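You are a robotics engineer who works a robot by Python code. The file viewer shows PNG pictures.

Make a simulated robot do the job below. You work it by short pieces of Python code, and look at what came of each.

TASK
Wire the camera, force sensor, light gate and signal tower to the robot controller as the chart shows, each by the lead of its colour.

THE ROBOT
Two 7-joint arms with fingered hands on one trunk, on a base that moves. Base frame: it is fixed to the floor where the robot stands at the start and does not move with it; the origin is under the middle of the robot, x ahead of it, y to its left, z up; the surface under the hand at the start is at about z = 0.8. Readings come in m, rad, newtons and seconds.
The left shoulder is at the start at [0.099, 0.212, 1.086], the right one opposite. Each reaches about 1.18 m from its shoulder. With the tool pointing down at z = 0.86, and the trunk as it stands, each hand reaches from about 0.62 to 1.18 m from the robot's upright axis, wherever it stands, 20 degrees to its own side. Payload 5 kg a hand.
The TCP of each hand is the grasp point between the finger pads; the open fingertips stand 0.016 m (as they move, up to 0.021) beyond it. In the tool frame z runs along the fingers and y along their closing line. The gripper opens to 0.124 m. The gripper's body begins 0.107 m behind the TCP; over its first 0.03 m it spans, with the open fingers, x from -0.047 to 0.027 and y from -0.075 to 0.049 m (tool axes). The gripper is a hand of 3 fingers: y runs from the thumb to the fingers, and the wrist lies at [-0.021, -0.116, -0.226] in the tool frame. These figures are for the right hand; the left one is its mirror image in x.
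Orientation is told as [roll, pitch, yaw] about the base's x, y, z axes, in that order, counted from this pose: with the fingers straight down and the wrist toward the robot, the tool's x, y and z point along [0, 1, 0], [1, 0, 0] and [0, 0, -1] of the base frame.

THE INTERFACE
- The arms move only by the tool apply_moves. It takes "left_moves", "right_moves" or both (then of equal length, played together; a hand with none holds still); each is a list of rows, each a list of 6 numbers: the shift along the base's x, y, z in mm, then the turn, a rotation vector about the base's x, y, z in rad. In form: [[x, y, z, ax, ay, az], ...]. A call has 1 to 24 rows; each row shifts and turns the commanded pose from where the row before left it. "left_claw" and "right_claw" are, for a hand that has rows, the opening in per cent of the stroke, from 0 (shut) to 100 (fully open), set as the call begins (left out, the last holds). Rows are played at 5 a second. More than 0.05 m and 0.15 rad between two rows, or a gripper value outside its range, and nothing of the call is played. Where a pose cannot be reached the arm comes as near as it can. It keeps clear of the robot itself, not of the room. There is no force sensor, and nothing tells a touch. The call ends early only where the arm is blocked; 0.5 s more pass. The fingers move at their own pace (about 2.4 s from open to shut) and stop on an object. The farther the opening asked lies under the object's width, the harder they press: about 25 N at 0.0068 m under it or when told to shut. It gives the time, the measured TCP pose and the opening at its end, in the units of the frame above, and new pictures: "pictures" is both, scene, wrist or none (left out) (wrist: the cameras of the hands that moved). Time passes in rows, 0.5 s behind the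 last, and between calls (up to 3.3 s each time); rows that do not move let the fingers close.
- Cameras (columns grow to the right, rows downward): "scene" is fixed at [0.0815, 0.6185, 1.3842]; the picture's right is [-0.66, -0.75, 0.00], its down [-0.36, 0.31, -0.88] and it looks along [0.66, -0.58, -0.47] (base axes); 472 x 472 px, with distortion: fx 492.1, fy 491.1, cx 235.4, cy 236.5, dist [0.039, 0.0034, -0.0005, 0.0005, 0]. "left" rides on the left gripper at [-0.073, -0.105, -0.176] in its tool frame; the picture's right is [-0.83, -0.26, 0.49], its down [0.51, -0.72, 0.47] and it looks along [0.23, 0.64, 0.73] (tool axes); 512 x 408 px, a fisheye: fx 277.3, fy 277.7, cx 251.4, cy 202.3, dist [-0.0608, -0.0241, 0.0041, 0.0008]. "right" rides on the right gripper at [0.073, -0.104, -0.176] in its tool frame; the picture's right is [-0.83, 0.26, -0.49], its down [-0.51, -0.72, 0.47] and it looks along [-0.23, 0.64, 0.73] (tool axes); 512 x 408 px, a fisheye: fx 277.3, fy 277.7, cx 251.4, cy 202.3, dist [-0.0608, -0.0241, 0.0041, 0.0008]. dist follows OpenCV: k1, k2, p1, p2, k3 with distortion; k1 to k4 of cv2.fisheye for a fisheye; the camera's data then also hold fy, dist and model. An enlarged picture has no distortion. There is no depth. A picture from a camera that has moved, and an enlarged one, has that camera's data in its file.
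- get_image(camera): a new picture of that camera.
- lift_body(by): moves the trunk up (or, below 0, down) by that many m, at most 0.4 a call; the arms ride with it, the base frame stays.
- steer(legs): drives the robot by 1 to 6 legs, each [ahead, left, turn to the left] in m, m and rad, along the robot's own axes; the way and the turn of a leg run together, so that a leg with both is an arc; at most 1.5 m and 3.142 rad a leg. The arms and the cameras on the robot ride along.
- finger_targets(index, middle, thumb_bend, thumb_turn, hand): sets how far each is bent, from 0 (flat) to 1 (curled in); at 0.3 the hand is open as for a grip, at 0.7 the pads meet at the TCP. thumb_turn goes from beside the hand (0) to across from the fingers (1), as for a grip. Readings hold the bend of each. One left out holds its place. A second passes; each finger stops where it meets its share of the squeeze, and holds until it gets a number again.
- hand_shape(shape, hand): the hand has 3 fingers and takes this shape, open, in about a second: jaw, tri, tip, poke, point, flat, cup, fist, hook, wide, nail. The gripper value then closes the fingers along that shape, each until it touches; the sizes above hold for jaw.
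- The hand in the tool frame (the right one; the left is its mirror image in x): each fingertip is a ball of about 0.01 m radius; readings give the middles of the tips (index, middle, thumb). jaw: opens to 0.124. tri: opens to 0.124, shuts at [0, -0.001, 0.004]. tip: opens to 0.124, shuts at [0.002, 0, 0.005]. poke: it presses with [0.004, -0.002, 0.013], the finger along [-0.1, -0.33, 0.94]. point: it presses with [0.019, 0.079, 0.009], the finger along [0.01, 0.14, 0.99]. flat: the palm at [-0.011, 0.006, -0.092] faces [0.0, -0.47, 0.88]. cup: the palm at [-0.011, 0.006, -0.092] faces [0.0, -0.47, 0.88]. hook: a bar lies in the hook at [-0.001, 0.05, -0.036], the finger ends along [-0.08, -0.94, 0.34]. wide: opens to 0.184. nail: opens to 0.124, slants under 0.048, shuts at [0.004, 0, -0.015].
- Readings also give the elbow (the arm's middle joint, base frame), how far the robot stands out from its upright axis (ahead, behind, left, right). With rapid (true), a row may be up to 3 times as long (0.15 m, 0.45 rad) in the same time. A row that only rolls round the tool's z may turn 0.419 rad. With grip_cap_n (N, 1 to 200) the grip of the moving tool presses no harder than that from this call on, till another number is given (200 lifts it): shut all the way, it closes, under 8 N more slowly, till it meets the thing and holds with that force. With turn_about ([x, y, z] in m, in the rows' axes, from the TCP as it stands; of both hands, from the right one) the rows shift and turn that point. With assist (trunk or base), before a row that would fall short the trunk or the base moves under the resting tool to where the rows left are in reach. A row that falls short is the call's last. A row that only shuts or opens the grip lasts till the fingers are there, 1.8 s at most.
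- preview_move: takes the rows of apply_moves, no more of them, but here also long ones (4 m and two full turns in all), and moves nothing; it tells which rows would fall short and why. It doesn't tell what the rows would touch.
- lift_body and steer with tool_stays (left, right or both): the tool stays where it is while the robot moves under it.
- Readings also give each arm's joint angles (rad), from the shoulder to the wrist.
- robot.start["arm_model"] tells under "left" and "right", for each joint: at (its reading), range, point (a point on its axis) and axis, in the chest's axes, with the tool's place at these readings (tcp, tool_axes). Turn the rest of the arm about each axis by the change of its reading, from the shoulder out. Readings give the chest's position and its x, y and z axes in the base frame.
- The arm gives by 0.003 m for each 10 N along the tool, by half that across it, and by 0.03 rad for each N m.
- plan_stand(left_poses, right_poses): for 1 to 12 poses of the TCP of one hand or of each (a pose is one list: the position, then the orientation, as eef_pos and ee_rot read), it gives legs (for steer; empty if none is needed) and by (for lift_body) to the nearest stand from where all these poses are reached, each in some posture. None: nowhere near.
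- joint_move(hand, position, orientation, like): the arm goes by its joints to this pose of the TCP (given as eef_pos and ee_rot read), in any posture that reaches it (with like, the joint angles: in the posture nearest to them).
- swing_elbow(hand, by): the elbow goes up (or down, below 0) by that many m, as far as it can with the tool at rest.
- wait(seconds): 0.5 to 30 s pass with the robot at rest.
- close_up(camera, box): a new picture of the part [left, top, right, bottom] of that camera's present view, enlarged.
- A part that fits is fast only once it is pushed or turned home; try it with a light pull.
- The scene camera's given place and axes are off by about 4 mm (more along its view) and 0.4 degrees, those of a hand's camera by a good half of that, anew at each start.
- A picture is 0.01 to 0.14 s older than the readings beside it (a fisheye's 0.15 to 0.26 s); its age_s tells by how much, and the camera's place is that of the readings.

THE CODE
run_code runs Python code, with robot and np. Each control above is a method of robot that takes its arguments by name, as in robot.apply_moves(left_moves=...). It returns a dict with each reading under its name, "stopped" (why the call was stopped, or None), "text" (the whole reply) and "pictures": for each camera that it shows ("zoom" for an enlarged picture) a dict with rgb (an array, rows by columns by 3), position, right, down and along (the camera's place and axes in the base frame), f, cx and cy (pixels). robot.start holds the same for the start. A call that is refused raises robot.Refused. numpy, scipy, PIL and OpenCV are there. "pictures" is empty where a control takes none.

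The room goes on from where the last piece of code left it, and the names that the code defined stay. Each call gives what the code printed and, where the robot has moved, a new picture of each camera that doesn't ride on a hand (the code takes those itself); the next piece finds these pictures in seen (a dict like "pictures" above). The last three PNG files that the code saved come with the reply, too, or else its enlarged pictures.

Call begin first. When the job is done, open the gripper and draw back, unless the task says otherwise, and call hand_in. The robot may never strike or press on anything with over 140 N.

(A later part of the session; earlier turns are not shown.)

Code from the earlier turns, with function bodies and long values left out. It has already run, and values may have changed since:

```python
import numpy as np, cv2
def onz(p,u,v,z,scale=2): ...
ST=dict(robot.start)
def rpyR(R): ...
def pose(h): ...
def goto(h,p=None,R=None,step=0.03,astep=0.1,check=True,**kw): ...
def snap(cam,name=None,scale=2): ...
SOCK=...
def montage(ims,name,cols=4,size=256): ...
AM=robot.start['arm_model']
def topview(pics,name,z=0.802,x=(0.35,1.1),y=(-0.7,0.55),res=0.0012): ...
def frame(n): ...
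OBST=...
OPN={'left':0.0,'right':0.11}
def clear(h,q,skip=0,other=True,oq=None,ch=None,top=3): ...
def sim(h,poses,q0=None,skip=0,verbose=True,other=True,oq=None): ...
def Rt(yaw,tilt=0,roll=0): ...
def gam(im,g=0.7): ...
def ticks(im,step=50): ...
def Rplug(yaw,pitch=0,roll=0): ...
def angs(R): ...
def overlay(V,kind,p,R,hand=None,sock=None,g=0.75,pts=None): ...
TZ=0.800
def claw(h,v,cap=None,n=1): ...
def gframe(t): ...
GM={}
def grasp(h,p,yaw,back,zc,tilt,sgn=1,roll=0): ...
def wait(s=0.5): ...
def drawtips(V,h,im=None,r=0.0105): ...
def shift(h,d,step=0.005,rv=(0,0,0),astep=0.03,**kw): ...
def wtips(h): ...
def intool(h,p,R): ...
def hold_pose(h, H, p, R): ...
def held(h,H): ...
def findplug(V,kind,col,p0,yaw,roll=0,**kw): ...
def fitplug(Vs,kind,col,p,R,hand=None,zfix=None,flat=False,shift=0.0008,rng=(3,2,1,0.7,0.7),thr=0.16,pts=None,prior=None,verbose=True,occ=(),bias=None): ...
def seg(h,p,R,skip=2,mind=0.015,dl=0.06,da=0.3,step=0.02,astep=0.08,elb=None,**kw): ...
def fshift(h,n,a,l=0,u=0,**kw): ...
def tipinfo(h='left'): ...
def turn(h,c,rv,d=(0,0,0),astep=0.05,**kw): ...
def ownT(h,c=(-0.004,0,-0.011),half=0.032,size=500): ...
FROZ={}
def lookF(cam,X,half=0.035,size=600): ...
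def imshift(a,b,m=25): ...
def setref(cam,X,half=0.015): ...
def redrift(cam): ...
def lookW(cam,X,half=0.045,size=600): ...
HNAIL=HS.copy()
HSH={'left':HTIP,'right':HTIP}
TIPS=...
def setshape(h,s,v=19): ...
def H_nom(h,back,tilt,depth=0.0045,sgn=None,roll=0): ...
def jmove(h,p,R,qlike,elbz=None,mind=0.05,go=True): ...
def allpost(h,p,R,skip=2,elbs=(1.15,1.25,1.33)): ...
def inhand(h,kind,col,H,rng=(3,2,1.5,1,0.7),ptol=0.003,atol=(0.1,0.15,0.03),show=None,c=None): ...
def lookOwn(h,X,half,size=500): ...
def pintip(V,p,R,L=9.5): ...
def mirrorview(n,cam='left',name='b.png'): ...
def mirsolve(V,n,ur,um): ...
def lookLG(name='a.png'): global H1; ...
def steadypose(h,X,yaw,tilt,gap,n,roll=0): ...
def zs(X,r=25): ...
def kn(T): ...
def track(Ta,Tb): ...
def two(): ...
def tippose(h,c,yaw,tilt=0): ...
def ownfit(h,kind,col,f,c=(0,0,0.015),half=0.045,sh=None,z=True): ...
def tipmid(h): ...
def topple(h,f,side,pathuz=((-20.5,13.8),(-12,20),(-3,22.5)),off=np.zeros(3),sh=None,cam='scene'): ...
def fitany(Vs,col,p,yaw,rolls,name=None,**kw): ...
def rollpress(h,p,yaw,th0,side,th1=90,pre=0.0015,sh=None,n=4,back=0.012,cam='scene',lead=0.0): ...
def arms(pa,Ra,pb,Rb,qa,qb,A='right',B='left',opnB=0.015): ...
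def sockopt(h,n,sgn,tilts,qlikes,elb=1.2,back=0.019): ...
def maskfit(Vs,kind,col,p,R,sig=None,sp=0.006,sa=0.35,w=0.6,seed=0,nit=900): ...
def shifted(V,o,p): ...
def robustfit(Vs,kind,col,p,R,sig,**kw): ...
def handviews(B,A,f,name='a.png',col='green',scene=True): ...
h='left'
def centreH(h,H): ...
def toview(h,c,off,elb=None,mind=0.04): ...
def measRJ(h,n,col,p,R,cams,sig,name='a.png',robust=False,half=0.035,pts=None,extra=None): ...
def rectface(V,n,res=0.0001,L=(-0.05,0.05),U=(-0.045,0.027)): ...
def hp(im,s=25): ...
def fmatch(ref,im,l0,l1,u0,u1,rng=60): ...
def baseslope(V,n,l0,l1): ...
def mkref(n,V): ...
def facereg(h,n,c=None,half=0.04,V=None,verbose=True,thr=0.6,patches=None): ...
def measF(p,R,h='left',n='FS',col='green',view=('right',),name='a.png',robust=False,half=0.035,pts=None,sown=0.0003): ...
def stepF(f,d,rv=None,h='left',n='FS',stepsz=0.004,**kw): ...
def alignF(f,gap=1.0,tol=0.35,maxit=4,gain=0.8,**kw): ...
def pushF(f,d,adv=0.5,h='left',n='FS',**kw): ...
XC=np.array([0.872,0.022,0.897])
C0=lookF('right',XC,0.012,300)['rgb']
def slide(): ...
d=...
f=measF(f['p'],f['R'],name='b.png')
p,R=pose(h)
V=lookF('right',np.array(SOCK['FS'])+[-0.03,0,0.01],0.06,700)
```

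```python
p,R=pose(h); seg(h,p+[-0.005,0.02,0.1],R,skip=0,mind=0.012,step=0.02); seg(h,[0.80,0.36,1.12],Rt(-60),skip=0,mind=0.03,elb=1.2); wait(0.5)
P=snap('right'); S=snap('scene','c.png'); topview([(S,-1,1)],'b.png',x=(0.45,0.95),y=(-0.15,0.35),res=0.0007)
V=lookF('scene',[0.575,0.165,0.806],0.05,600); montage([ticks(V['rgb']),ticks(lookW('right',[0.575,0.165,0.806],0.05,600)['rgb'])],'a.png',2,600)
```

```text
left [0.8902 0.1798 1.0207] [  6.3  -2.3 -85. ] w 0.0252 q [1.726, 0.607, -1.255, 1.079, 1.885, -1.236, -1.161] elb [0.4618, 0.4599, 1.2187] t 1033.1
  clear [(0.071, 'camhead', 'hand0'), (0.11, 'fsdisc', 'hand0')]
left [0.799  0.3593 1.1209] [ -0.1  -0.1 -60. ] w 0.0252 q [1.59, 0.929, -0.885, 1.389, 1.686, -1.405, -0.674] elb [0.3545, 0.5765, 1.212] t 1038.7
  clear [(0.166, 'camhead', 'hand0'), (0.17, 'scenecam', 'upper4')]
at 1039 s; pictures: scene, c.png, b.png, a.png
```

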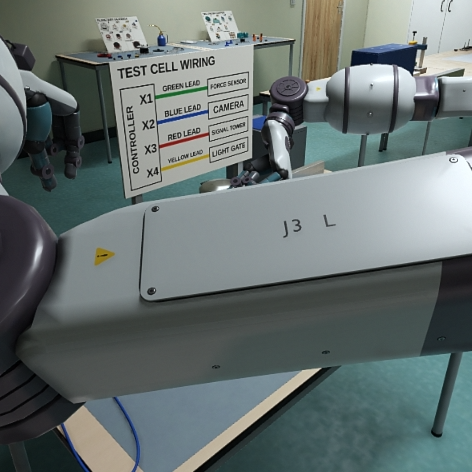

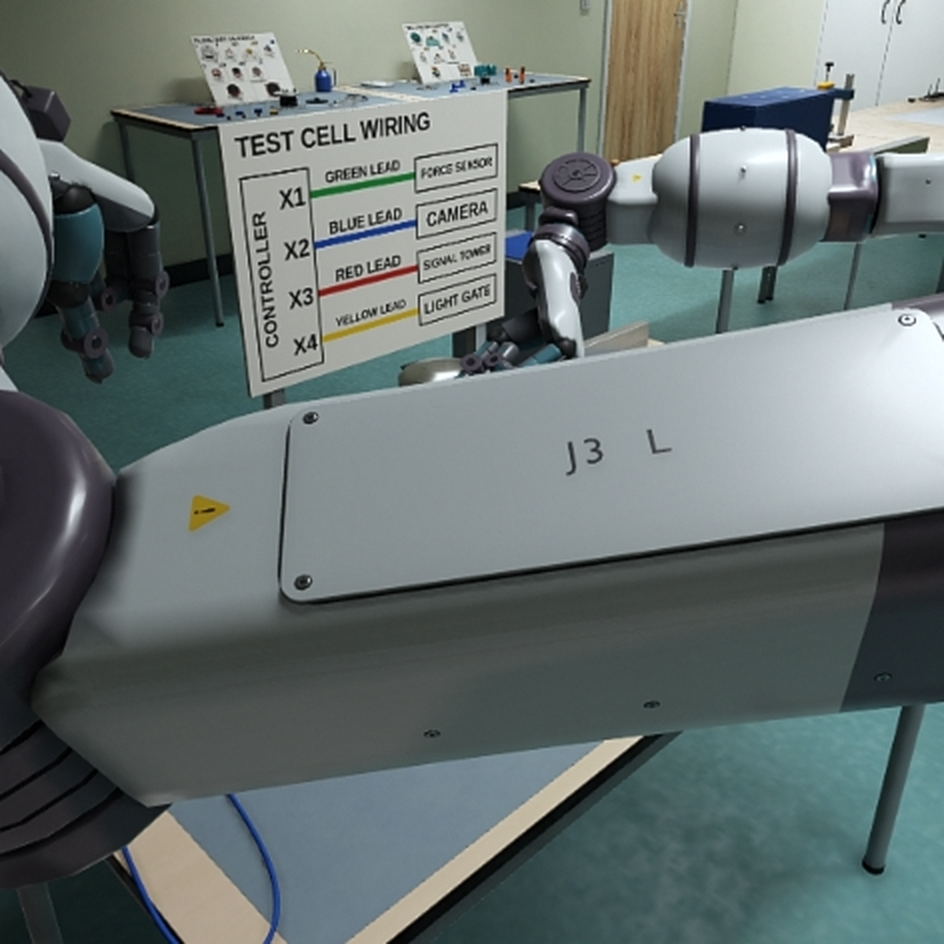

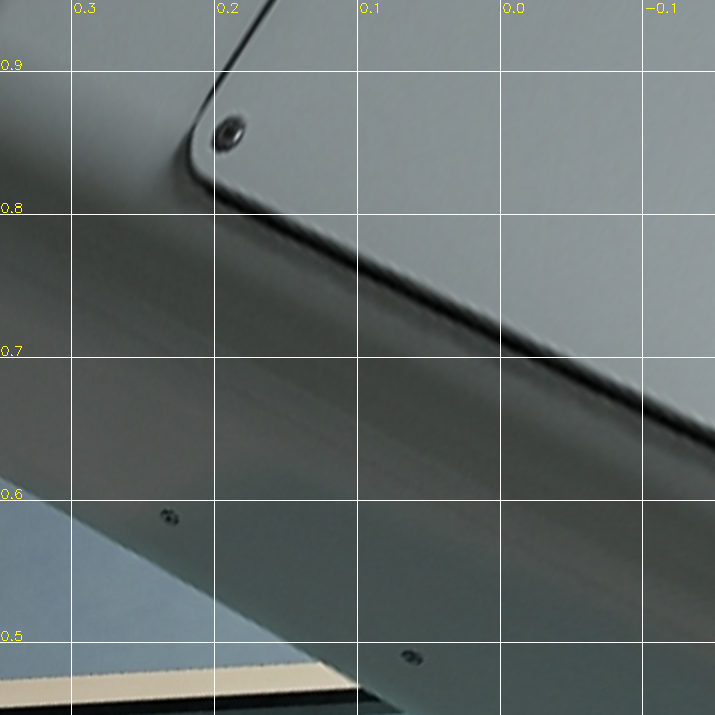

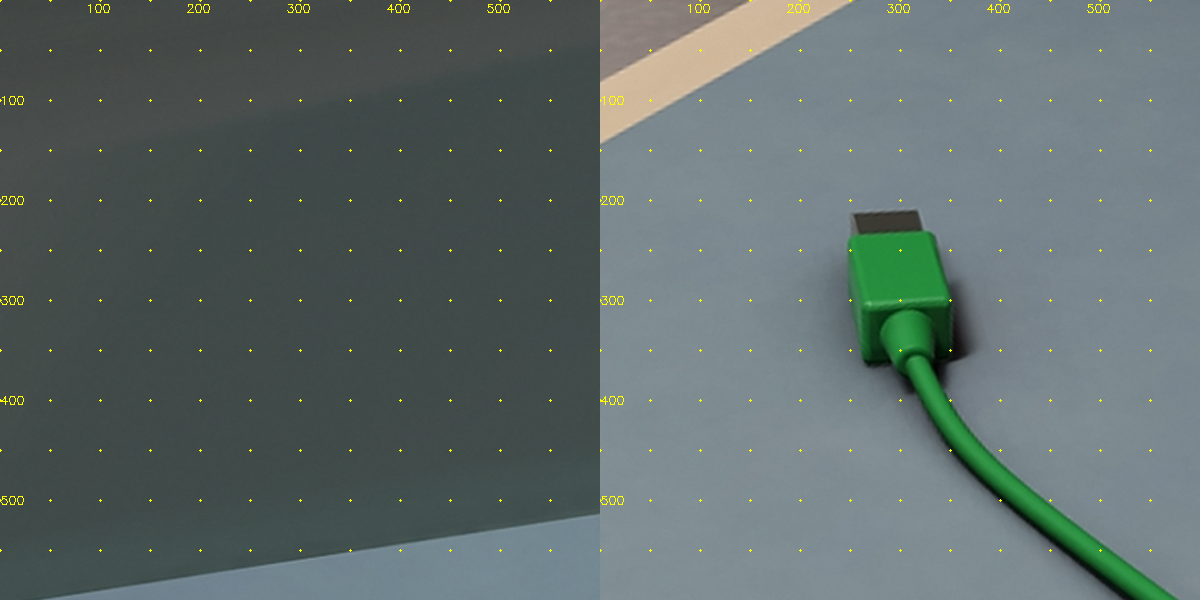

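```python
V=lookW('right',[0.575,0.165,0.806],0.04,600); a=onz(V,290,222,TZ+0.0115,1)
g=findplug([V],'rj','green',a[:2],128,roll=0,shift=0.0001); G1=g; montage(g['ims'],'a.png',1,500)
TN=TIPS['nail']; oG,oH=GM['left'],HSH['left']; GM['left']=gframe(TN); HSH['left']=HNAIL
yaw=angs(g['R'])[0]
for tA in (-10,-20):
    pg,Rg=grasp('left',g['p'],yaw,-0.007,0.811,tA,1); print(pg,np.degrees(rpyR(Rg)).round(0)); allpost('left',pg,Rg,elbs=(1.1,))
    HA=H_nom('left',-0.007,tA,0.005,sgn=1)
    for tB in (25,):
      for psi in (0,-20):
        HB=H_nom('right',0.020,tB,0,sgn=-1); P=np.array([0.665,-0.01,0.95]); Rp=Rplug(psi)
        pa,Ra=hold_pose('left',HA,P,Rp); pb,Rb=hold_pose('right',HB,P,Rp)
        qa,qb,e,c,c2=arms(pa,Ra,pb,Rb,ST['left_joint angles'],[1.7,0.6,-1.5,1.5,-1.3,0.8,2.0],A='left',B='right'); print(tA,tB,psi,'%.3f'%e,qa.round(2),qb.round(2),c,c2)
GM['left'],HSH['left']=oG,oH; print(AM['left']['range'])
```

```text
fit [0.565  0.1757 0.8058] [133.3   0.2  -0.7] n [102] med 0.09 offs [[-0.0, -0.0]] bias [0.08]
[0.5597 0.1825 0.7946] [-10.  -1.  48.]
    [ 1.33  0.87 -1.61  2.2   0.32 -1.72  2.3 ] elb 1.10 [(0.002, 'table', 'hand3'), (0.089, 'cambox', 'hand2'), (0.12, 'camhead', 'hand9')]
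    [ 1.34  0.87 -1.61  2.2  -2.81  1.72 -0.84] elb 1.10 [(0.002, 'table', 'hand3'), (0.089, 'cambox', 'hand2'), (0.12, 'camhead', 'hand9')]
-10 25 0 0.000 [ 1.4   0.56 -1.08  1.61  1.62 -1.27 -0.56] [ 1.82  0.83 -1.73  2.07 -2.04  0.59  2.9 ] [(0.007, 'righthand0', 'hand3'), (0.072, 'camhead', 'hand11')] [(0.099, 'tower', 'fore5')]
-10 25 -20 0.000 [ 1.45  0.46 -1.1   1.47  1.74 -1.47 -0.9 ] [ 2.47  0.4  -2.55  2.14  0.15 -0.52  1.45] [(0.007, 'righthand0', 'hand3'), (0.065, 'camhead', 'fore5')] [(0.093, 'camhead', 'hand4')]
[0.5616 0.1805 0.7946] [-20.  -0.  49.]
    [ 1.28  0.93 -1.6   2.24  0.19 -1.59  2.41] elb 1.10 [(0.002, 'table', 'hand3'), (0.09, 'cambox', 'hand2'), (0.135, 'camhead', 'hand8')]
    [ 1.69  0.86 -2.08  2.24 -2.84  1.52 -0.46] elb 1.19 [(0.002, 'table', 'hand3'), (0.09, 'cambox', 'hand2'), (0.135, 'camhead', 'hand8')]
-20 25 0 0.000 [ 1.41  0.51 -1.08  1.49  1.73 -1.37 -0.55] [ 1.82  0.83 -1.73  2.07 -2.04  0.59  2.9 ] [(0.007, 'righthand0', 'hand1'), (0.058, 'camhead', 'fore5')] [(0.099, 'tower', 'fore5')]
-20 25 -20 0.000 [ 1.47  0.4  -1.11  1.34  1.81 -1.59 -0.85] [ 2.47  0.4  -2.55  2.14  0.15 -0.52  1.45] [(0.007, 'righthand0', 'hand1'), (0.057, 'camhead', 'fore5')] [(0.093, 'camhead', 'hand4')]
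[[-1.15192, 2.96706], [-0.40143, 2.56563], [-2.56563, 2.56563], [0.03491, 2.51327], [-2.86234, 2.86234], [-2.00713, 2.00713], [-3.00197, 3.00197]]
at 1039 s; pictures: a.png
```

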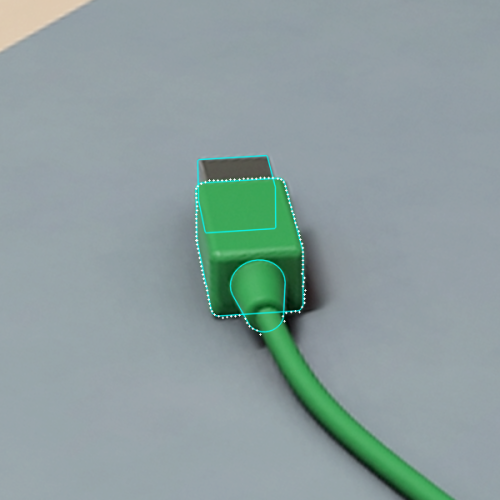

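```python
for n in ('X1','X2'):
  for elb in (1.2,1.27,1.33):
    sockopt('right',n,-1,(18,24),[[1.74,0.55,-1.76,1.4,1.63,-0.43,-0.86]],elb=elb,back=0.021)
```

```text
right X1 -1 18 0.000 [ 1.74  0.53 -1.74  1.32  1.83 -0.54 -0.97] [[(0.019, 'ctrl', 'hand5'), (0.028, 'tower', 'fore4')], [(0.003, 'ctrl', 'hand5'), (0.032, 'tower', 'fore4')], [(0.003, 'ctrl', 'hand5')]]
right X1 -1 24 0.000 [ 1.73  0.55 -1.76  1.39  1.66 -0.45 -0.87] [[(0.02, 'tower', 'fore5'), (0.024, 'ctrl', 'hand5')], [(0.009, 'ctrl', 'hand5'), (0.024, 'tower', 'fore4')], [(0.008, 'ctrl', 'hand5')]]
right X1 -1 18 0.000 [ 1.93  0.47 -2.07  1.32  2.23 -0.37 -1.17] [[(0.019, 'ctrl', 'hand5'), (0.054, 'tower', 'fore5')], [(0.003, 'ctrl', 'hand5'), (0.055, 'table', 'hand3')], [(0.003, 'ctrl', 'hand5')]]
right X1 -1 24 0.000 [ 1.93  0.49 -2.08  1.39  2.   -0.26 -1.01] [[(0.024, 'ctrl', 'hand5'), (0.041, 'tower', 'fore5')], [(0.009, 'ctrl', 'hand5'), (0.048, 'tower', 'fore5')], [(0.008, 'ctrl', 'hand5')]]
right X1 -1 18 0.000 [ 2.06  0.38 -2.34  1.32  2.84 -0.28 -1.6 ] [[(0.019, 'ctrl', 'hand5'), (0.055, 'table', 'hand3')], [(0.003, 'ctrl', 'hand5'), (0.055, 'table', 'hand3')], [(0.003, 'ctrl', 'hand5')]]
right X1 -1 24 0.000 [ 2.07  0.4  -2.34  1.39  2.84 -0.14 -1.67] [[(0.024, 'ctrl', 'hand5'), (0.054, 'table', 'hand3')], [(0.009, 'ctrl', 'hand5'), (0.054, 'table', 'hand3')], [(0.008, 'ctrl', 'hand5')]]
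right X2 -1 18 0.000 [ 1.72  0.61 -1.72  1.35  1.88 -0.56 -1.07] [[(0.011, 'red3', 'hand3'), (0.019, 'ctrl', 'hand5')], [(0.003, 'ctrl', 'hand5'), (0.01, 'red3', 'hand3')], [(0.003, 'ctrl', 'hand5')]]
right X2 -1 24 0.000 [ 1.71  0.64 -1.72  1.42  1.73 -0.47 -1.  ] [[(0.01, 'red3', 'hand3'), (0.013, 'tower', 'fore5')], [(0.008, 'ctrl', 'hand5'), (0.01, 'red3', 'hand3')], [(0.005, 'red3', 'hand3')]]
right X2 -1 18 0.000 [ 1.93  0.55 -2.07  1.35  2.29 -0.4  -1.27] [[(0.011, 'red3', 'hand3'), (0.019, 'ctrl', 'hand5')], [(0.003, 'ctrl', 'hand5'), (0.01, 'red3', 'hand3')], [(0.003, 'ctrl', 'hand5')]]
right X2 -1 24 0.000 [ 1.93  0.58 -2.08  1.42  2.12 -0.28 -1.18] [[(0.01, 'red3', 'hand3'), (0.024, 'ctrl', 'hand5')], [(0.008, 'ctrl', 'hand5'), (0.01, 'red3', 'hand3')], [(0.005, 'red3', 'hand3')]]
right X2 -1 18 0.000 [ 2.06  0.47 -2.33  1.35  2.84 -0.31 -1.66] [[(0.011, 'red3', 'hand3'), (0.019, 'ctrl', 'hand5')], [(0.003, 'ctrl', 'hand5'), (0.01, 'red3', 'hand3')], [(0.003, 'ctrl', 'hand5')]]
right X2 -1 24 0.000 [ 2.07  0.49 -2.33  1.42  2.84 -0.18 -1.74] [[(0.01, 'red3', 'hand3'), (0.024, 'ctrl', 'hand5')], [(0.008, 'ctrl', 'hand5'), (0.01, 'red3', 'hand3')], [(0.005, 'red3', 'hand3')]]
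at 1039 s; pictures: none, as the robot has not moved
```

```python
p,R=pose('right'); seg('right',p+[-0.03,-0.12,0.14],R,skip=0,mind=0.04,elb=1.22)
claw('right',24,cap=200); OPN['right']=0.018
HBn=H_nom('right',0.021,19,0,sgn=-1); pb,Rb=hold_pose('right',HBn,[0.665,-0.01,0.95],Rplug(0))
ok=jmove('right',pb+[0.03,-0.17,0.15],Rb,[1.74,0.55,-1.76,1.4,1.63,-0.43,-0.86],elbz=1.22)
h='left'; setshape(h,'nail',19); yaw=angs(G1['R'])[0]; TA=-12
pg,Rg=grasp(h,G1['p'],yaw,-0.007,0.811,TA,1)
q,res=sim(h,[([0.62,0.30,1.10],Rt(-10)),(pg+[0,0,0.15],Rg),(pg+[0,0,0.02],Rg)])
```

```text
right [ 0.7533 -0.1025  1.1322] [-58.8  12.  168.3] w 0.0161 q [1.768, 0.77, -1.302, 1.403, -0.728, 1.484, 0.361] elb [0.4187, -0.519, 1.2373] t 1043.2
  clear [(0.16, 'tower', 'hand8'), (0.193, 'lgp', 'hand13')]
err 0.0000 [ 1.59  1.05 -1.08  1.97  1.71 -1.06 -0.8 ] worst (0.092, 'tower', 'hand1') range [ 0.6737 -0.1796  1.1047] [ 0.9025 -0.0491  1.3496]
right [ 0.6748 -0.1795  1.1041] [-19.   -4.1  87.4] w 0.026 q [1.614, 1.065, -1.115, 1.976, 1.712, -1.033, -0.801] elb [0.3071, -0.6142, 1.2273] t 1048.9
[0.62 0.3  1.1 ] err 0.000 path (0.078, 'scenecam', 'upper5') end [(0.078, 'scenecam', 'upper5'), (0.152, 'camhead', 'hand2'), (0.204, 'campost', 'hand2')] q [ 1.45  1.27 -0.93  2.22  1.12 -1.3   0.75] elb [0.22 0.66 1.23]
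[0.5601 0.1821 0.9446] err 0.000 path (0.086, 'scenecam', 'upper5') end [(0.098, 'camhead', 'hand2'), (0.129, 'cambox', 'hand2'), (0.15, 'table', 'hand0')] q [ 1.19  0.87 -1.13  2.39  0.42 -1.98  2.06] elb [0.31 0.56 1.08]
[0.5601 0.1821 0.8146] err 0.000 path (0.02, 'table', 'hand0') end [(0.02, 'table', 'hand0'), (0.091, 'cambox', 'hand2'), (0.118, 'camhead', 'hand8')] q [ 1.05  0.86 -1.26  2.24  0.21 -1.77  2.11] elb [0.28 0.55 1.04]
at 1052 s; pictures: scene
```

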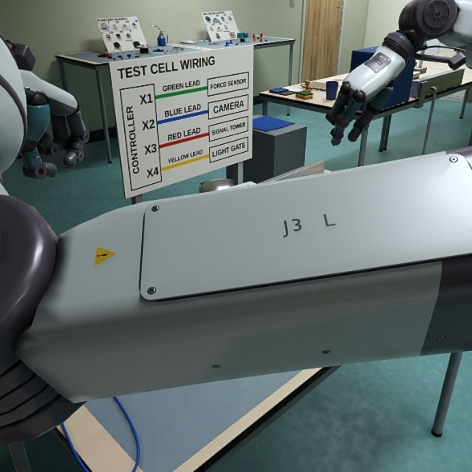

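```python
seg(h,[0.62,0.30,1.08],Rt(-15),skip=0,mind=0.04,elb=1.17)
seg(h,pg+[0.01,0.03,0.13],Rt(25,-8),skip=0,mind=0.04,elb=1.14)
seg(h,pg+[0,0,0.07],Rg,skip=0,mind=0.03,elb=1.12); seg(h,pg+[0,0,0.02],Rg,skip=0,mind=0.01,step=0.012); wait(0.5)
sh=[]; d=ownfit(h,'rj','green',G1,c=(-0.012,0,0.005),sh=sh); montage(sh,'a.png',1,600); print(wtips(h)[[0,2]],G1['p']+G1['R'][:,0]*0.007)
```

```text
left [0.6193 0.299  1.0812] [  0.   -0.3 -15.2] w 0.0251 q [1.189, 1.218, -0.675, 2.213, 1.108, -1.304, 0.602] elb [0.2131, 0.6554, 1.1899] t 1057.7
  clear [(0.105, 'scenecam', 'upper4'), (0.137, 'camhead', 'hand2')]
left [0.5713 0.212  0.9223] [-8.   0.3 25.4] w 0.0251 q [1.248, 1.07, -1.204, 2.363, 0.51, -1.55, 1.703] elb [0.2617, 0.6122, 1.1386] t 1063.5
  clear [(0.086, 'camhead', 'hand4'), (0.101, 'cambox', 'hand2')]
left [0.5579 0.1838 0.8642] [-12.1  -1.2  48.4] w 0.0251 q [1.34, 0.909, -1.489, 2.311, 0.382, -1.792, 2.253] elb [0.3219, 0.5652, 1.1183] t 1066.8
  clear [(0.07, 'table', 'hand0'), (0.094, 'cambox', 'hand2')]
left [0.5606 0.1815 0.8153] [-12.1  -1.2  48.4] w 0.0251 q [1.293, 0.888, -1.529, 2.241, 0.311, -1.731, 2.272] elb [0.3156, 0.5608, 1.0977] t 1068.1
  clear [(0.02, 'table', 'hand0'), (0.089, 'cambox', 'hand2')]
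own: plug minus known (mm) [-1.3 -1.2  1.5] [133.2  -0.3  -1. ]
[[0.5767 0.1969 0.8308]
 [0.5442 0.1642 0.8312]] [0.5602 0.1808 0.8058]
at 1069 s; pictures: scene, a.png
```

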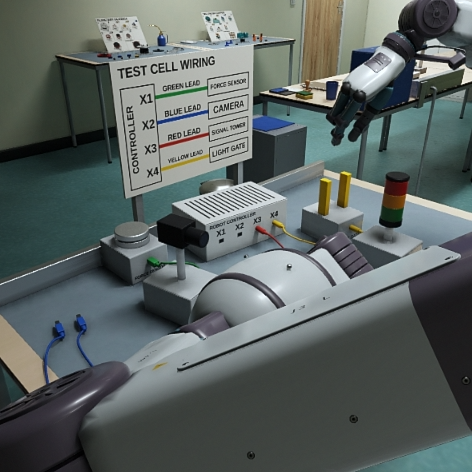

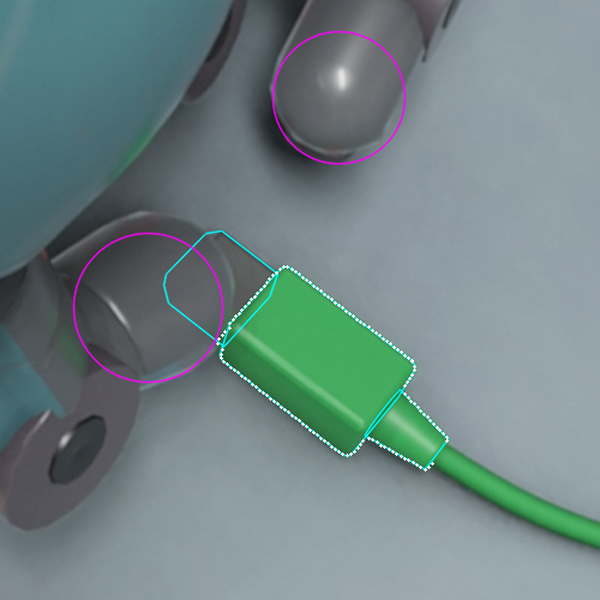

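```python
tg=G1['p']+d*[1,1,0]+G1['R'][:,0]*0.0075; tg[2]=0.8118; shift(h,tg-tipmid(h),step=0.005); print(wtips(h)[[0,2]],tg)
H0=intool(h,G1['p']+d,G1['R'])
claw(h,0,cap=5); wait(0.5); tipinfo(h); OPN[h]=0; sh=[ownT(h,c=(-0.01,0,-0.008),half=0.035)['rgb']]
shift(h,[0,0,0.02],step=0.006); tipinfo(h)
HA=inhand(h,'rj','green',H0,show=sh,c=(-0.012,0,-0.008),atol=(0.1,0.15,0.1)); montage(sh,'a.png',2,600)
```

```text
shift [ -2.   -0.6 -19.2] got [ -0.9   0.1 -20.1] at [0.5595 0.1814 0.7954] w 0.0251
[[0.5758 0.197  0.8107]
 [0.5433 0.1643 0.8111]] [0.5585 0.18   0.8118]
t 1072.5 w 0.0062 [-0.0059  0.0114 -0.0136] [-0.0025 -0.0171 -0.0167] d 28.9
shift [ 0.  0. 20.] got [ 0.2 -0.1 20.2] at [0.5596 0.1812 0.8158] w 0.0061
t 1074.1 w 0.0061 [-0.0059  0.0114 -0.0136] [-0.0029 -0.0171 -0.0157] d 28.7
inhand [-10.3  -2.4  -9. ] tilt -11.5 yaw 3.8 pinch in plug [6.9 0.9 4.4] ax [ 0.07 -1.   -0.01]
at 1074 s; pictures: scene, a.png
```

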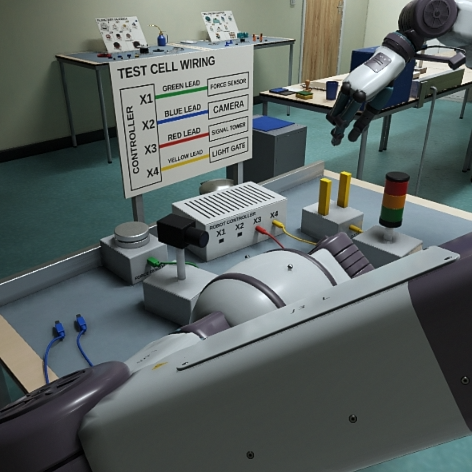

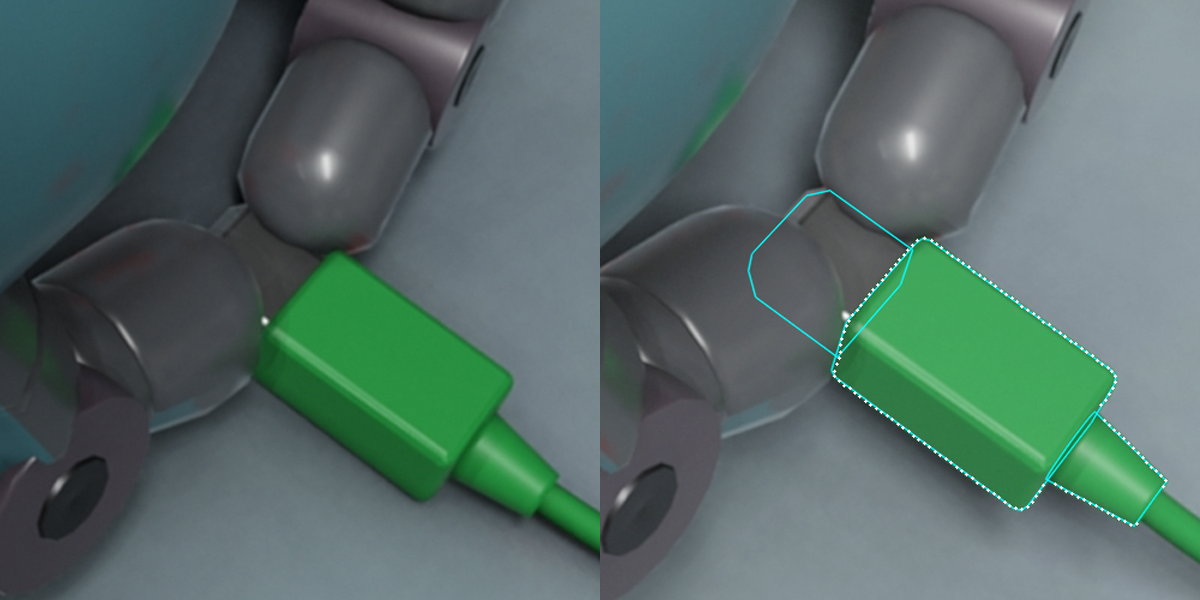

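```python
claw(h,0,cap=7)
wp=[((0.575,0.15,0.87),130),((0.60,0.09,0.91),95),((0.65,0.03,0.94),45),((0.70,-0.01,0.95),0)]
q,res=sim(h,[hold_pose(h,HA,p,Rplug(y)) for p,y in wp],skip=0)
for p,y in wp: seg(h,*hold_pose(h,HA,p,Rplug(y)),skip=0,mind=0.03,step=0.015,astep=0.07); tipinfo(h)
wait(0.5); sh=[]; HA=inhand(h,'rj','green',HA,show=sh,c=(-0.012,0,-0.008),atol=(0.1,0.15,0.1)); pw,Rw=held(h,HA)
W=lookW('right',pw-0.012*Rw[:,0],0.05,500); sh.append(overlay(W,'rj',pw,Rw)); montage(sh,'a.png',2,600); snap('right','b.png');0
```

```text
[0.5709 0.1576 0.8592] err 0.000 path (0.035, 'table', 'hand0') end [(0.064, 'table', 'hand0'), (0.084, 'cambox', 'hand2'), (0.088, 'camhead', 'hand8')] q [ 1.36  0.87 -1.49  2.28  0.41 -1.74  2.19] elb [0.34 0.55 1.11]
[0.601  0.0986 0.8992] err 0.000 path (0.047, 'camhead', 'hand8') end [(0.047, 'camhead', 'hand8'), (0.08, 'cambox', 'hand2'), (0.104, 'table', 'hand0')] q [ 1.5   0.91 -1.52  2.25  0.52 -1.32  1.67] elb [0.35 0.57 1.16]
[0.6572 0.0348 0.9292] err 0.000 path (0.034, 'camhead', 'hand9') end [(0.048, 'camhead', 'hand10'), (0.111, 'cambox', 'hand1'), (0.12, 'campost', 'hand9')] q [ 1.73  0.83 -1.62  1.94  1.22 -0.77  0.55] elb [0.4  0.54 1.22]
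[ 0.7085 -0.0117  0.9392] err 0.000 path (0.045, 'camhead', 'hand10') end [(0.083, 'camhead', 'hand11'), (0.102, 'righthand2', 'hand9'), (0.108, 'cambox', 'hand3')] q [ 1.73  0.56 -1.53  1.47  1.95 -1.07 -0.69] elb [0.47 0.43 1.2 ]
left [0.5698 0.158  0.8599] [-11.2   0.3  43.9] w 0.0051 q [1.36, 0.869, -1.489, 2.274, 0.412, -1.747, 2.189] elb [0.3349, 0.5524, 1.1095] t 1076.0
  clear [(0.065, 'table', 'hand0'), (0.084, 'cambox', 'hand2')]
t 1076.0 w 0.0051 [-0.0059  0.0114 -0.0136] [-0.0029 -0.0171 -0.0157] d 28.7
left [0.6018 0.0984 0.9008] [-11.9   0.3   8.6] w 0.0051 q [1.504, 0.915, -1.517, 2.25, 0.524, -1.307, 1.669] elb [0.3491, 0.5705, 1.158] t 1079.1
  clear [(0.047, 'camhead', 'hand8'), (0.08, 'cambox', 'hand2')]
t 1079.1 w 0.0051 [-0.0059  0.0114 -0.0136] [-0.0029 -0.0171 -0.0157] d 28.7
left [0.6579 0.0355 0.9282] [-11.6   0.5 -41.1] w 0.0051 q [1.717, 0.827, -1.609, 1.939, 1.213, -0.777, 0.546] elb [0.3958, 0.5393, 1.2137] t 1083.2
  clear [(0.047, 'camhead', 'hand10'), (0.111, 'cambox', 'hand1')]
t 1083.2 w 0.0051 [-0.0059  0.0114 -0.0136] [-0.0031 -0.0155 -0.0163] d 27.2
left [ 0.7067 -0.0128  0.938 ] [-11.2   0.2 -86.3] w 0.0044 q [1.712, 0.557, -1.504, 1.475, 1.927, -1.079, -0.684] elb [0.4698, 0.438, 1.1978] t 1087.1
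  clear [(0.082, 'camhead', 'hand11'), (0.101, 'righthand2', 'hand9')]
t 1087.1 w 0.0044 [-0.006   0.0099 -0.0138] [-0.0032 -0.0168 -0.0167] d 27.0
inhand [-10.8  -2.6  -7.8] tilt -11.1 yaw 2.1 pinch in plug [7.5 1.2 6.1] ax [ 0.03 -1.   -0.02]
at 1088 s; pictures: scene, a.png, b.png
```

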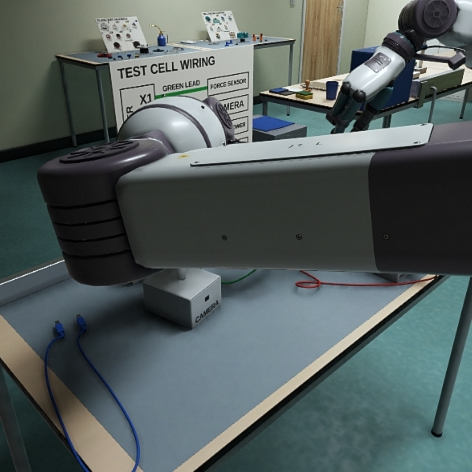

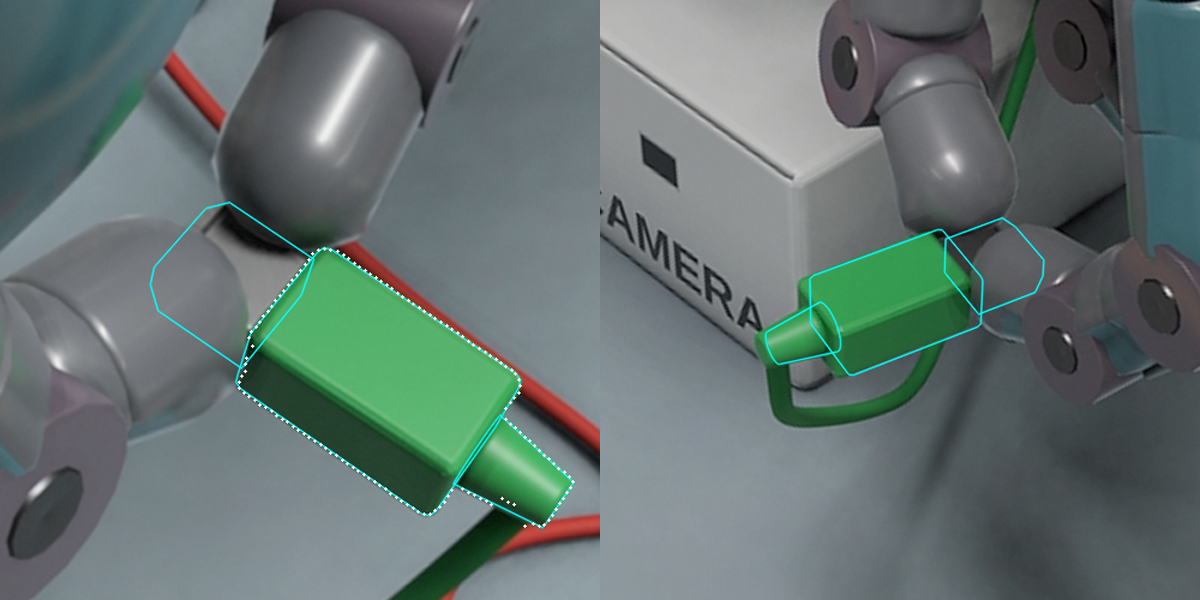

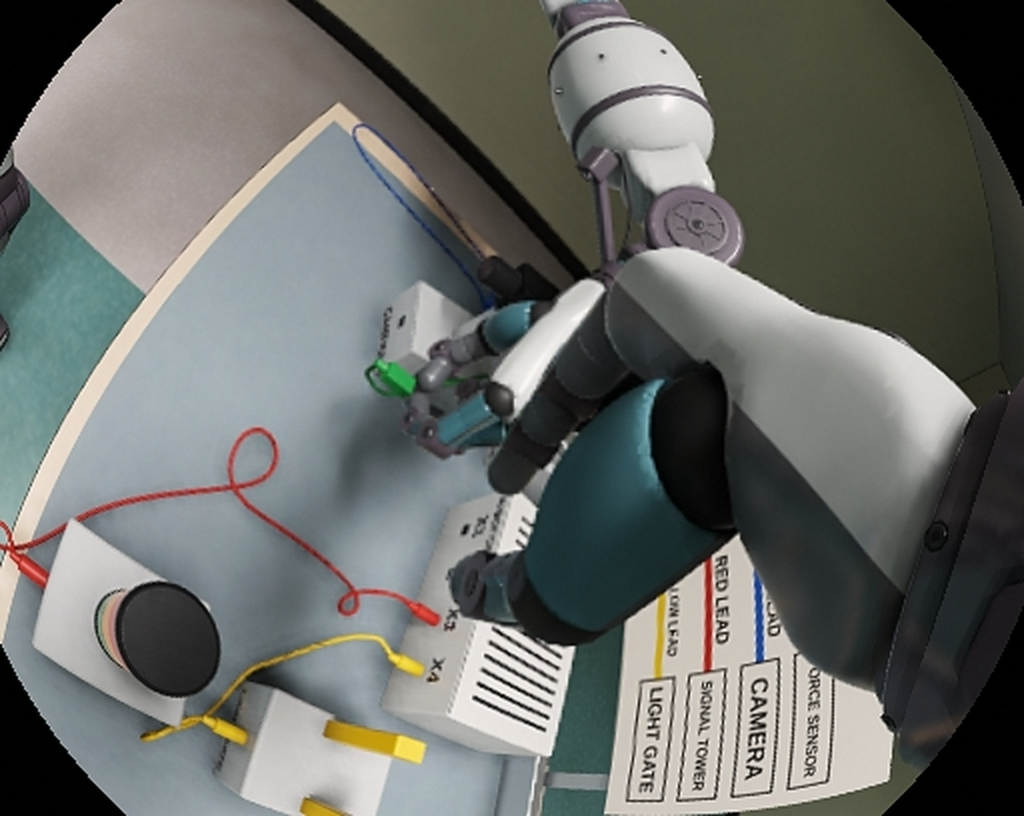

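```python
def handviews(B,A,f,name='a.png',col='green'):
    X=f['p']-0.014*f['R'][:,0]; Vs=[lookOwn(B,X,0.035),lookOwn(A,X,0.035)]
    g=fitplug(Vs,'rj',col,f['p'],f['R'],shift=np.repeat([0.001,0.001],2),rng=(3,2,1.5,1,0.7),prior=(0.002,0.05)); o=g['offs'][0]
    g['pB']=g['p']+(Vs[0]['right']*o[0]+Vs[0]['down']*o[1])/1000; w=wtips(B); oa=g['offs'][1]; pA=g['p']+(Vs[1]['right']*oa[0]+Vs[1]['down']*oa[1])/1000
    print('pinch in plug',(g['R'].T@((w[0]+w[2])/2-g['pB'])*1000).round(1),'(by the holder',(g['R'].T@((w[0]+w[2])/2-pA)*1000).round(1),') line',(g['R'].T@(w[2]-w[0])/np.linalg.norm(w[2]-w[0])).round(2))
    montage([drawtips(V,B,im,r=0.01) for V,im in zip(Vs,g['ims'])],name,2,600); return g
B='right'; pb,Rb=hold_pose(B,HBn,pw,Rw); up=-Rb[:,2]; ax=Rw[:,0]
wps=[(pb+up*0.08-ax*0.02+[0,-0.03,0],Rb),(pb+up*0.035-ax*0.012,Rb),(pb+up*0.015-ax*0.004,Rb)]
q,res=sim(B,wps+[(pb,Rb)])
for (p,R),md in zip(wps,(0.03,0.015,0.004)): seg(B,p,R,skip=0,mind=md,step=0.02 if md>0.01 else 0.008)
wait(0.5); tipinfo('left'); g=handviews(B,'left',dict(p=pw,R=Rw))
```

```text
[ 0.6305 -0.0471  1.0279] err 0.000 path (0.054, 'lefthand8', 'hand0') end [(0.064, 'lefthand8', 'hand0'), (0.136, 'tower', 'fore5'), (0.155, 'camhead', 'hand2')] q [ 1.55  0.89 -1.23  2.09  1.42 -0.93 -0.53] elb [ 0.36 -0.56  1.18]
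[ 0.6529 -0.0135  0.9854] err 0.000 path (0.032, 'lefthand7', 'hand5') end [(0.032, 'lefthand7', 'hand5'), (0.094, 'tower', 'fore5'), (0.107, 'camhead', 'hand2')] q [ 1.52  0.8  -1.27  2.01  1.34 -0.89 -0.53] elb [ 0.38 -0.53  1.16]
[ 0.6673 -0.0118  0.9665] err 0.000 path (0.018, 'lefthand3', 'hand0') end [(0.018, 'lefthand3', 'hand0'), (0.076, 'tower', 'fore5'), (0.1, 'camhead', 'hand2')] q [ 1.5   0.78 -1.28  1.96  1.34 -0.87 -0.56] elb [ 0.39 -0.53  1.15]
[ 0.6761 -0.0105  0.9523] err 0.000 path (0.008, 'lefthand6', 'hand5') end [(0.008, 'lefthand6', 'hand5'), (0.064, 'tower', 'fore5'), (0.095, 'camhead', 'hand2')] q [ 1.49  0.77 -1.28  1.93  1.34 -0.86 -0.59] elb [ 0.39 -0.52  1.14]
right [ 0.6306 -0.0474  1.0285] [-18.4  -4.7  88.9] w 0.026 q [1.538, 0.89, -1.21, 2.089, 1.407, -0.939, -0.518] elb [0.3628, -0.5636, 1.178] t 1090.7
  clear [(0.062, 'lefthand9', 'hand5'), (0.136, 'tower', 'fore5')]
right [ 0.6524 -0.0133  0.983 ] [-18.6  -5.   89.3] w 0.026 q [1.511, 0.803, -1.258, 2.005, 1.342, -0.892, -0.531] elb [0.3829, -0.5305, 1.1529] t 1091.7
  clear [(0.031, 'lefthand7', 'hand5'), (0.092, 'tower', 'fore5')]
right [ 0.6673 -0.0111  0.9678] [-18.8  -4.7  89.4] w 0.026 q [1.497, 0.782, -1.265, 1.957, 1.339, -0.88, -0.567] elb [0.3866, -0.5296, 1.1464] t 1092.7
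  clear [(0.017, 'lefthand3', 'hand0'), (0.077, 'tower', 'fore5')]
t 1093.2 w 0.004 [-0.007   0.0113 -0.0138] [-0.004  -0.0152 -0.0157] d 26.7
fit [ 0.6969 -0.0092  0.9475] [ 1.4 -0.6  3.2] n [80, 20] med 0.04 offs [[-1.1, -0.0], [-0.1, -0.8]] bias [0.01 0.01]
pinch in plug [-28.3  -1.1  15.3] (by the holder [-29.6   0.2  14.7] ) line [-0.02 -1.    0.02]
Traceback (most recent call last):
  File "code229", line 11, in <module>
    wait(0.5); tipinfo('left'); g=handviews(B,'left',dict(p=pw,R=Rw))
                                  ~~~~~~~~~^^^^^^^^^^^^^^^^^^^^^^^^^^
  File "code229", line 6, in handviews
    montage([drawtips(V,B,im,r=0.01) for V,im in zip(Vs,g['ims'])],name,2,600); return g
             ~~~~~~~~^^^^^^^^^^^^^^^
  File "code25", line 5, in drawtips
    im=gam(V['rgb']).copy() if im is None else im; t,Q=V['poses'][h]
                                                       ~~~~~~~~~~^^^
KeyError: 'right'
at 1093 s; pictures: scene, 2033_zoom.png, 2034_zoom.png
```

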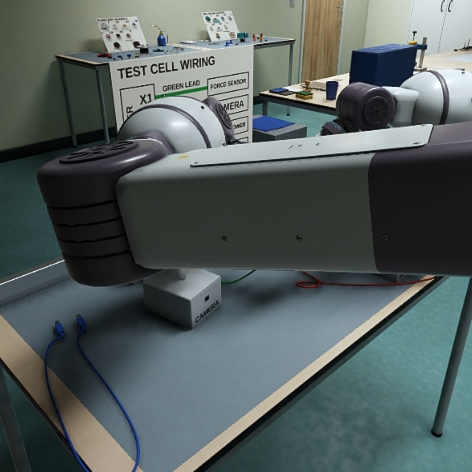

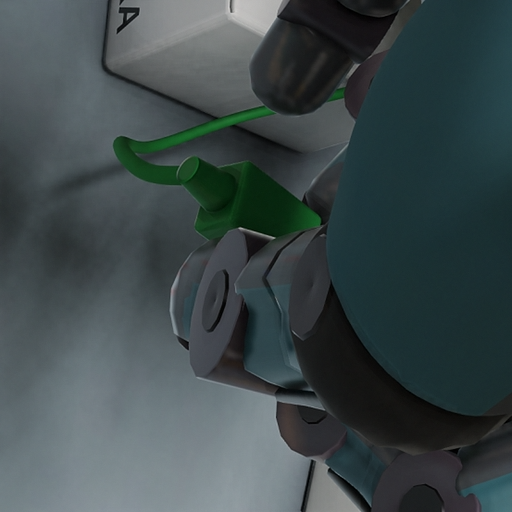

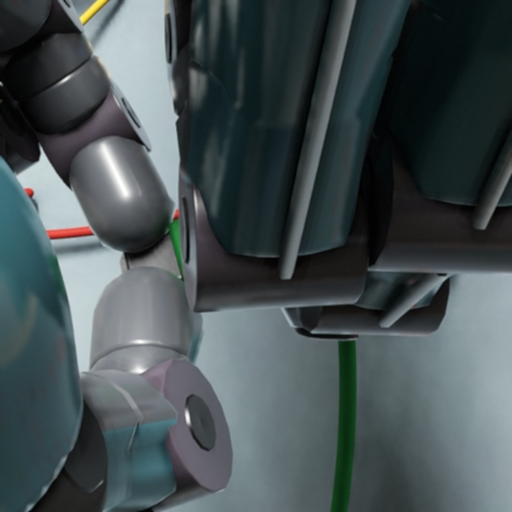

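```python
def ownB(B,f,name='a.png',col='green'):
    X=f['p']-0.018*f['R'][:,0]; V=lookOwn(B,X,0.035)
    g=fitplug([V],'rj',col,f['p'],f['R'],shift=0.00005,rng=(3,2,1.5,1,0.7),prior=(0.001,0.03)); w=wtips(B); g['pB']=g['p']
    print('pinch in plug',(g['R'].T@((w[0]+w[2])/2-g['pB'])*1000).round(1),'line',(g['R'].T@(w[2]-w[0])/np.linalg.norm(w[2]-w[0])).round(2))
    montage([drawtips(V,B,g['ims'][0],r=0.01)],name,1,600); return g
g=ownB(B,dict(p=np.array([0.6965,-0.0092,0.9475]),R=Rplug(1.4,-0.6,1.5)),'b.png')
pb,Rb=hold_pose(B,H_nom('right',0.0205,19,0.0005,sgn=-1),g['pB'],g['R']); goto(B,pb,Rb,step=0.006,astep=0.04); wait(0.5); print(clear(B,ST[B+'_joint angles']))
g=ownB(B,g)
```

```text
fit [ 0.6962 -0.0085  0.9474] [ 1.5 -0.7  2.6] n [80] med 0.05 offs [[-0.0, -0.0]] bias [0.02]
pinch in plug [-28.4  -1.1  15.1] line [-0.02 -1.    0.01]
[(0.008, 'lefthand6', 'hand5'), (0.061, 'tower', 'fore5'), (0.096, 'camhead', 'hand2')]
fit [ 0.6969 -0.0096  0.9469] [ 1.7 -1.   3.1] n [79] med 0.05 offs [[0.0, 0.0]] bias [0.]
pinch in plug [-20.1  -0.    0.8] line [-0.03 -1.   -0.01]
at 1095 s; pictures: scene, b.png, a.png
```

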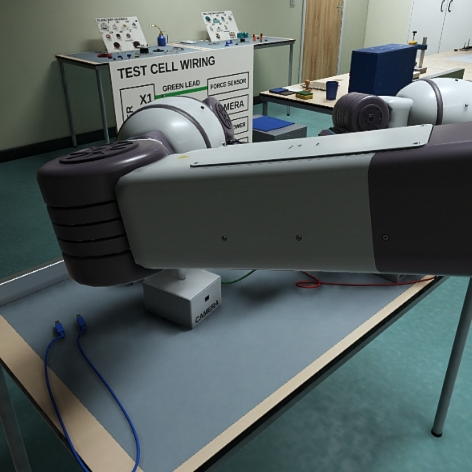

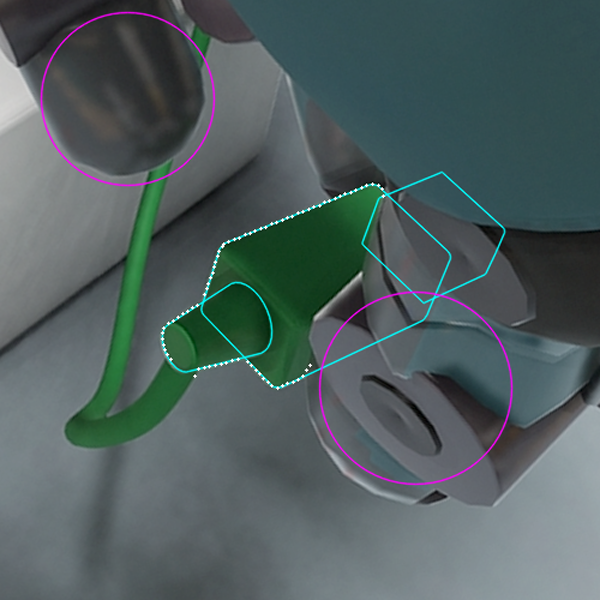

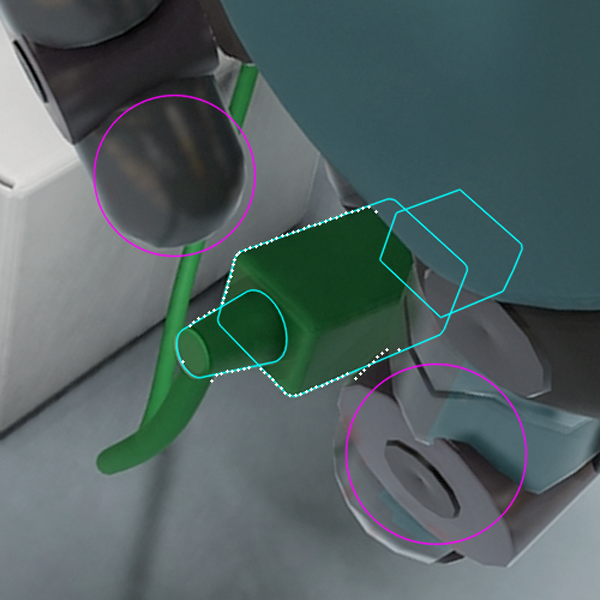

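```python
r=claw('left',0,cap=4); r=claw('right',0,cap=6); r=wait(1); r=claw('right',0,cap=10); r=wait(.5)
print(tipinfo('right') if 'tipinfo' in globals() else '')
import inspect
print(pose('right'),pose('left'))
```

```text
t 1099.0 w 0.0088 [0.0029 0.0133 0.0045] [-0.0001 -0.0164  0.0043] d 29.9
None
(array([ 0.6757, -0.0105,  0.9532]), array([[-0.9492,  0.0147,  0.3142],
       [ 0.0496,  0.9934,  0.1034],
       [-0.3106,  0.1138, -0.9437]])) (array([ 0.7067, -0.0111,  0.9387]), array([[ 0.9789,  0.0657, -0.1936],
       [ 0.0653, -0.9978, -0.0088],
       [-0.1938, -0.004 , -0.981 ]]))
at 1099 s; pictures: scene
```

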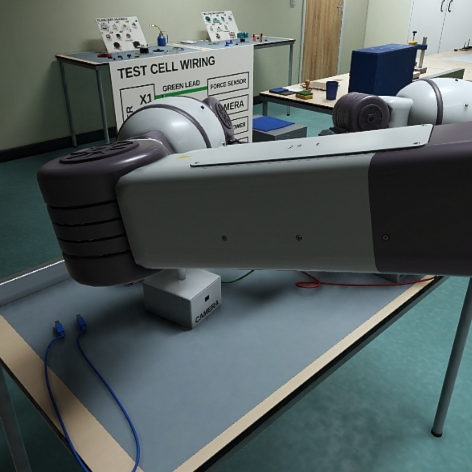

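```python
tipinfo('left')
```

```text
t 1099.0 w 0.0048 [-0.007   0.0113 -0.0138] [-0.0041 -0.0159 -0.0169] d 27.5
at 1099 s; pictures: none, as the robot has not moved
```

```python
X=g['p']-0.014*g['R'][:,0]
Vs=[lookOwn('right',X,0.035),lookOwn('left',X,0.035)]
montage([Vs[0]['rgb'],Vs[1]['rgb']],'a.png',2,600)
tipinfo('right')
```

```text
t 1099.0 w 0.0088 [0.0029 0.0133 0.0045] [-0.0001 -0.0164  0.0043] d 29.9
at 1099 s; pictures: a.png
```

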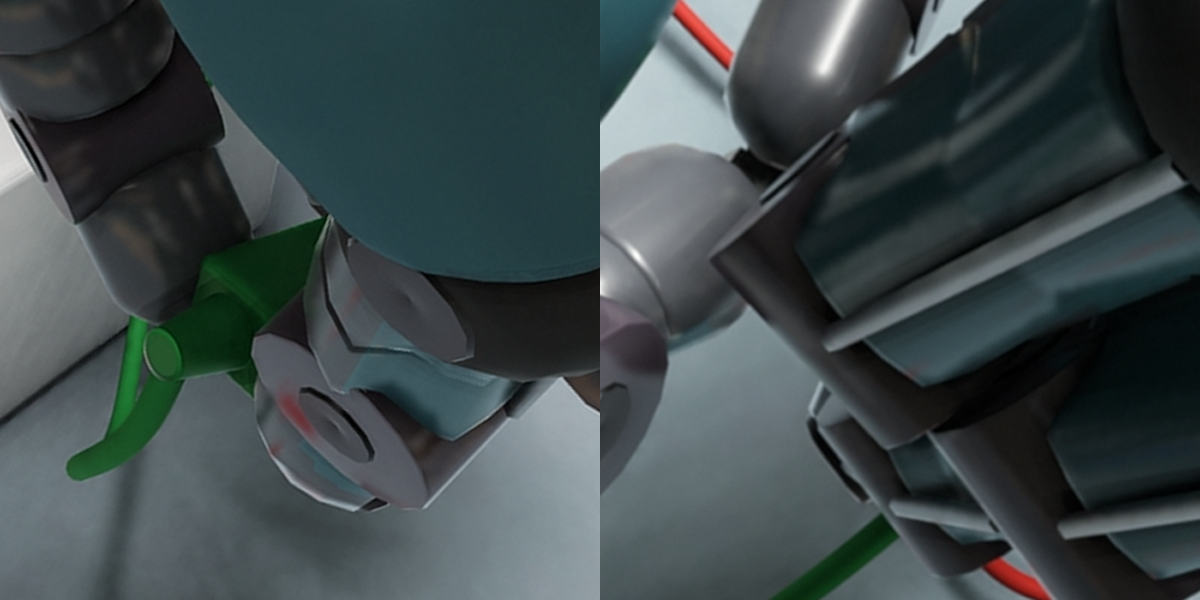

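```python
HB0=intool('right',g['pB'],g['R'])
claw('left',14,cap=200); claw('right',0,cap=18); wait(.5); tipinfo('right'); tipinfo('left')
ims=[]; HB=inhand('right','rj','green',HB0,c=(0,0,0.004),atol=(.1,.1,.1),show=ims); montage(ims,'a.png',1,600)
```

```text
t 1101.5 w 0.0088 [0.0037 0.0124 0.0048] [-0.0001 -0.0159  0.0033] d 28.6
t 1101.5 w 0.0172 [-0.0046  0.0189 -0.0143] [-0.0031 -0.02   -0.0152] d 38.9
inhand [-18.    0.6  12.5] tilt 20.6 yaw 3.7 pinch in plug [-21.6  -1.    0.9] ax [0.09 1.   0.04]
at 1102 s; pictures: scene, a.png
```

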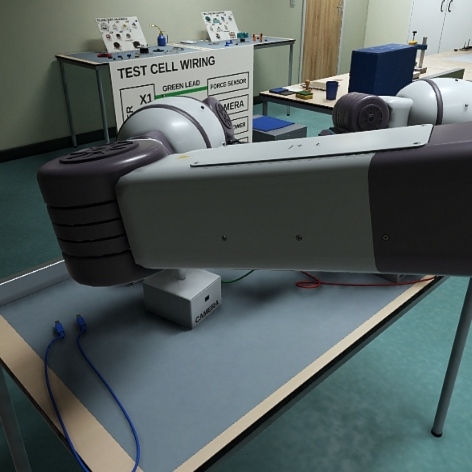

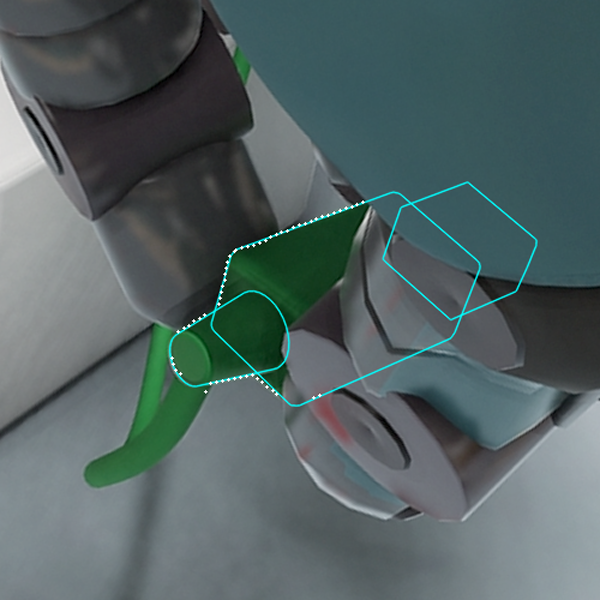

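```python
shift('left',[0.02,0,0.008],step=0.007)
p,R=pose('left'); seg('left',p+[0.03,0.0,0.06],R,mind=0.005)
tipinfo('right')
```

```text
shift [20.  0.  8.] got [21.2 -0.7  7.5] at [ 0.7278 -0.0118  0.9462] w 0.0172
left [ 0.7598 -0.0114  1.0072] [-11.2   0.3 -86.2] w 0.0172 q [1.801, 0.494, -1.473, 1.326, 2.0, -1.189, -0.728] elb [0.4899, 0.4095, 1.2326] t 1104.9
  clear [(0.059, 'righthand5', 'hand3'), (0.104, 'camhead', 'hand3')]
t 1104.9 w 0.0088 [0.0037 0.0124 0.0048] [ 0.0009 -0.017   0.0027] d 29.6
at 1105 s; pictures: scene
```

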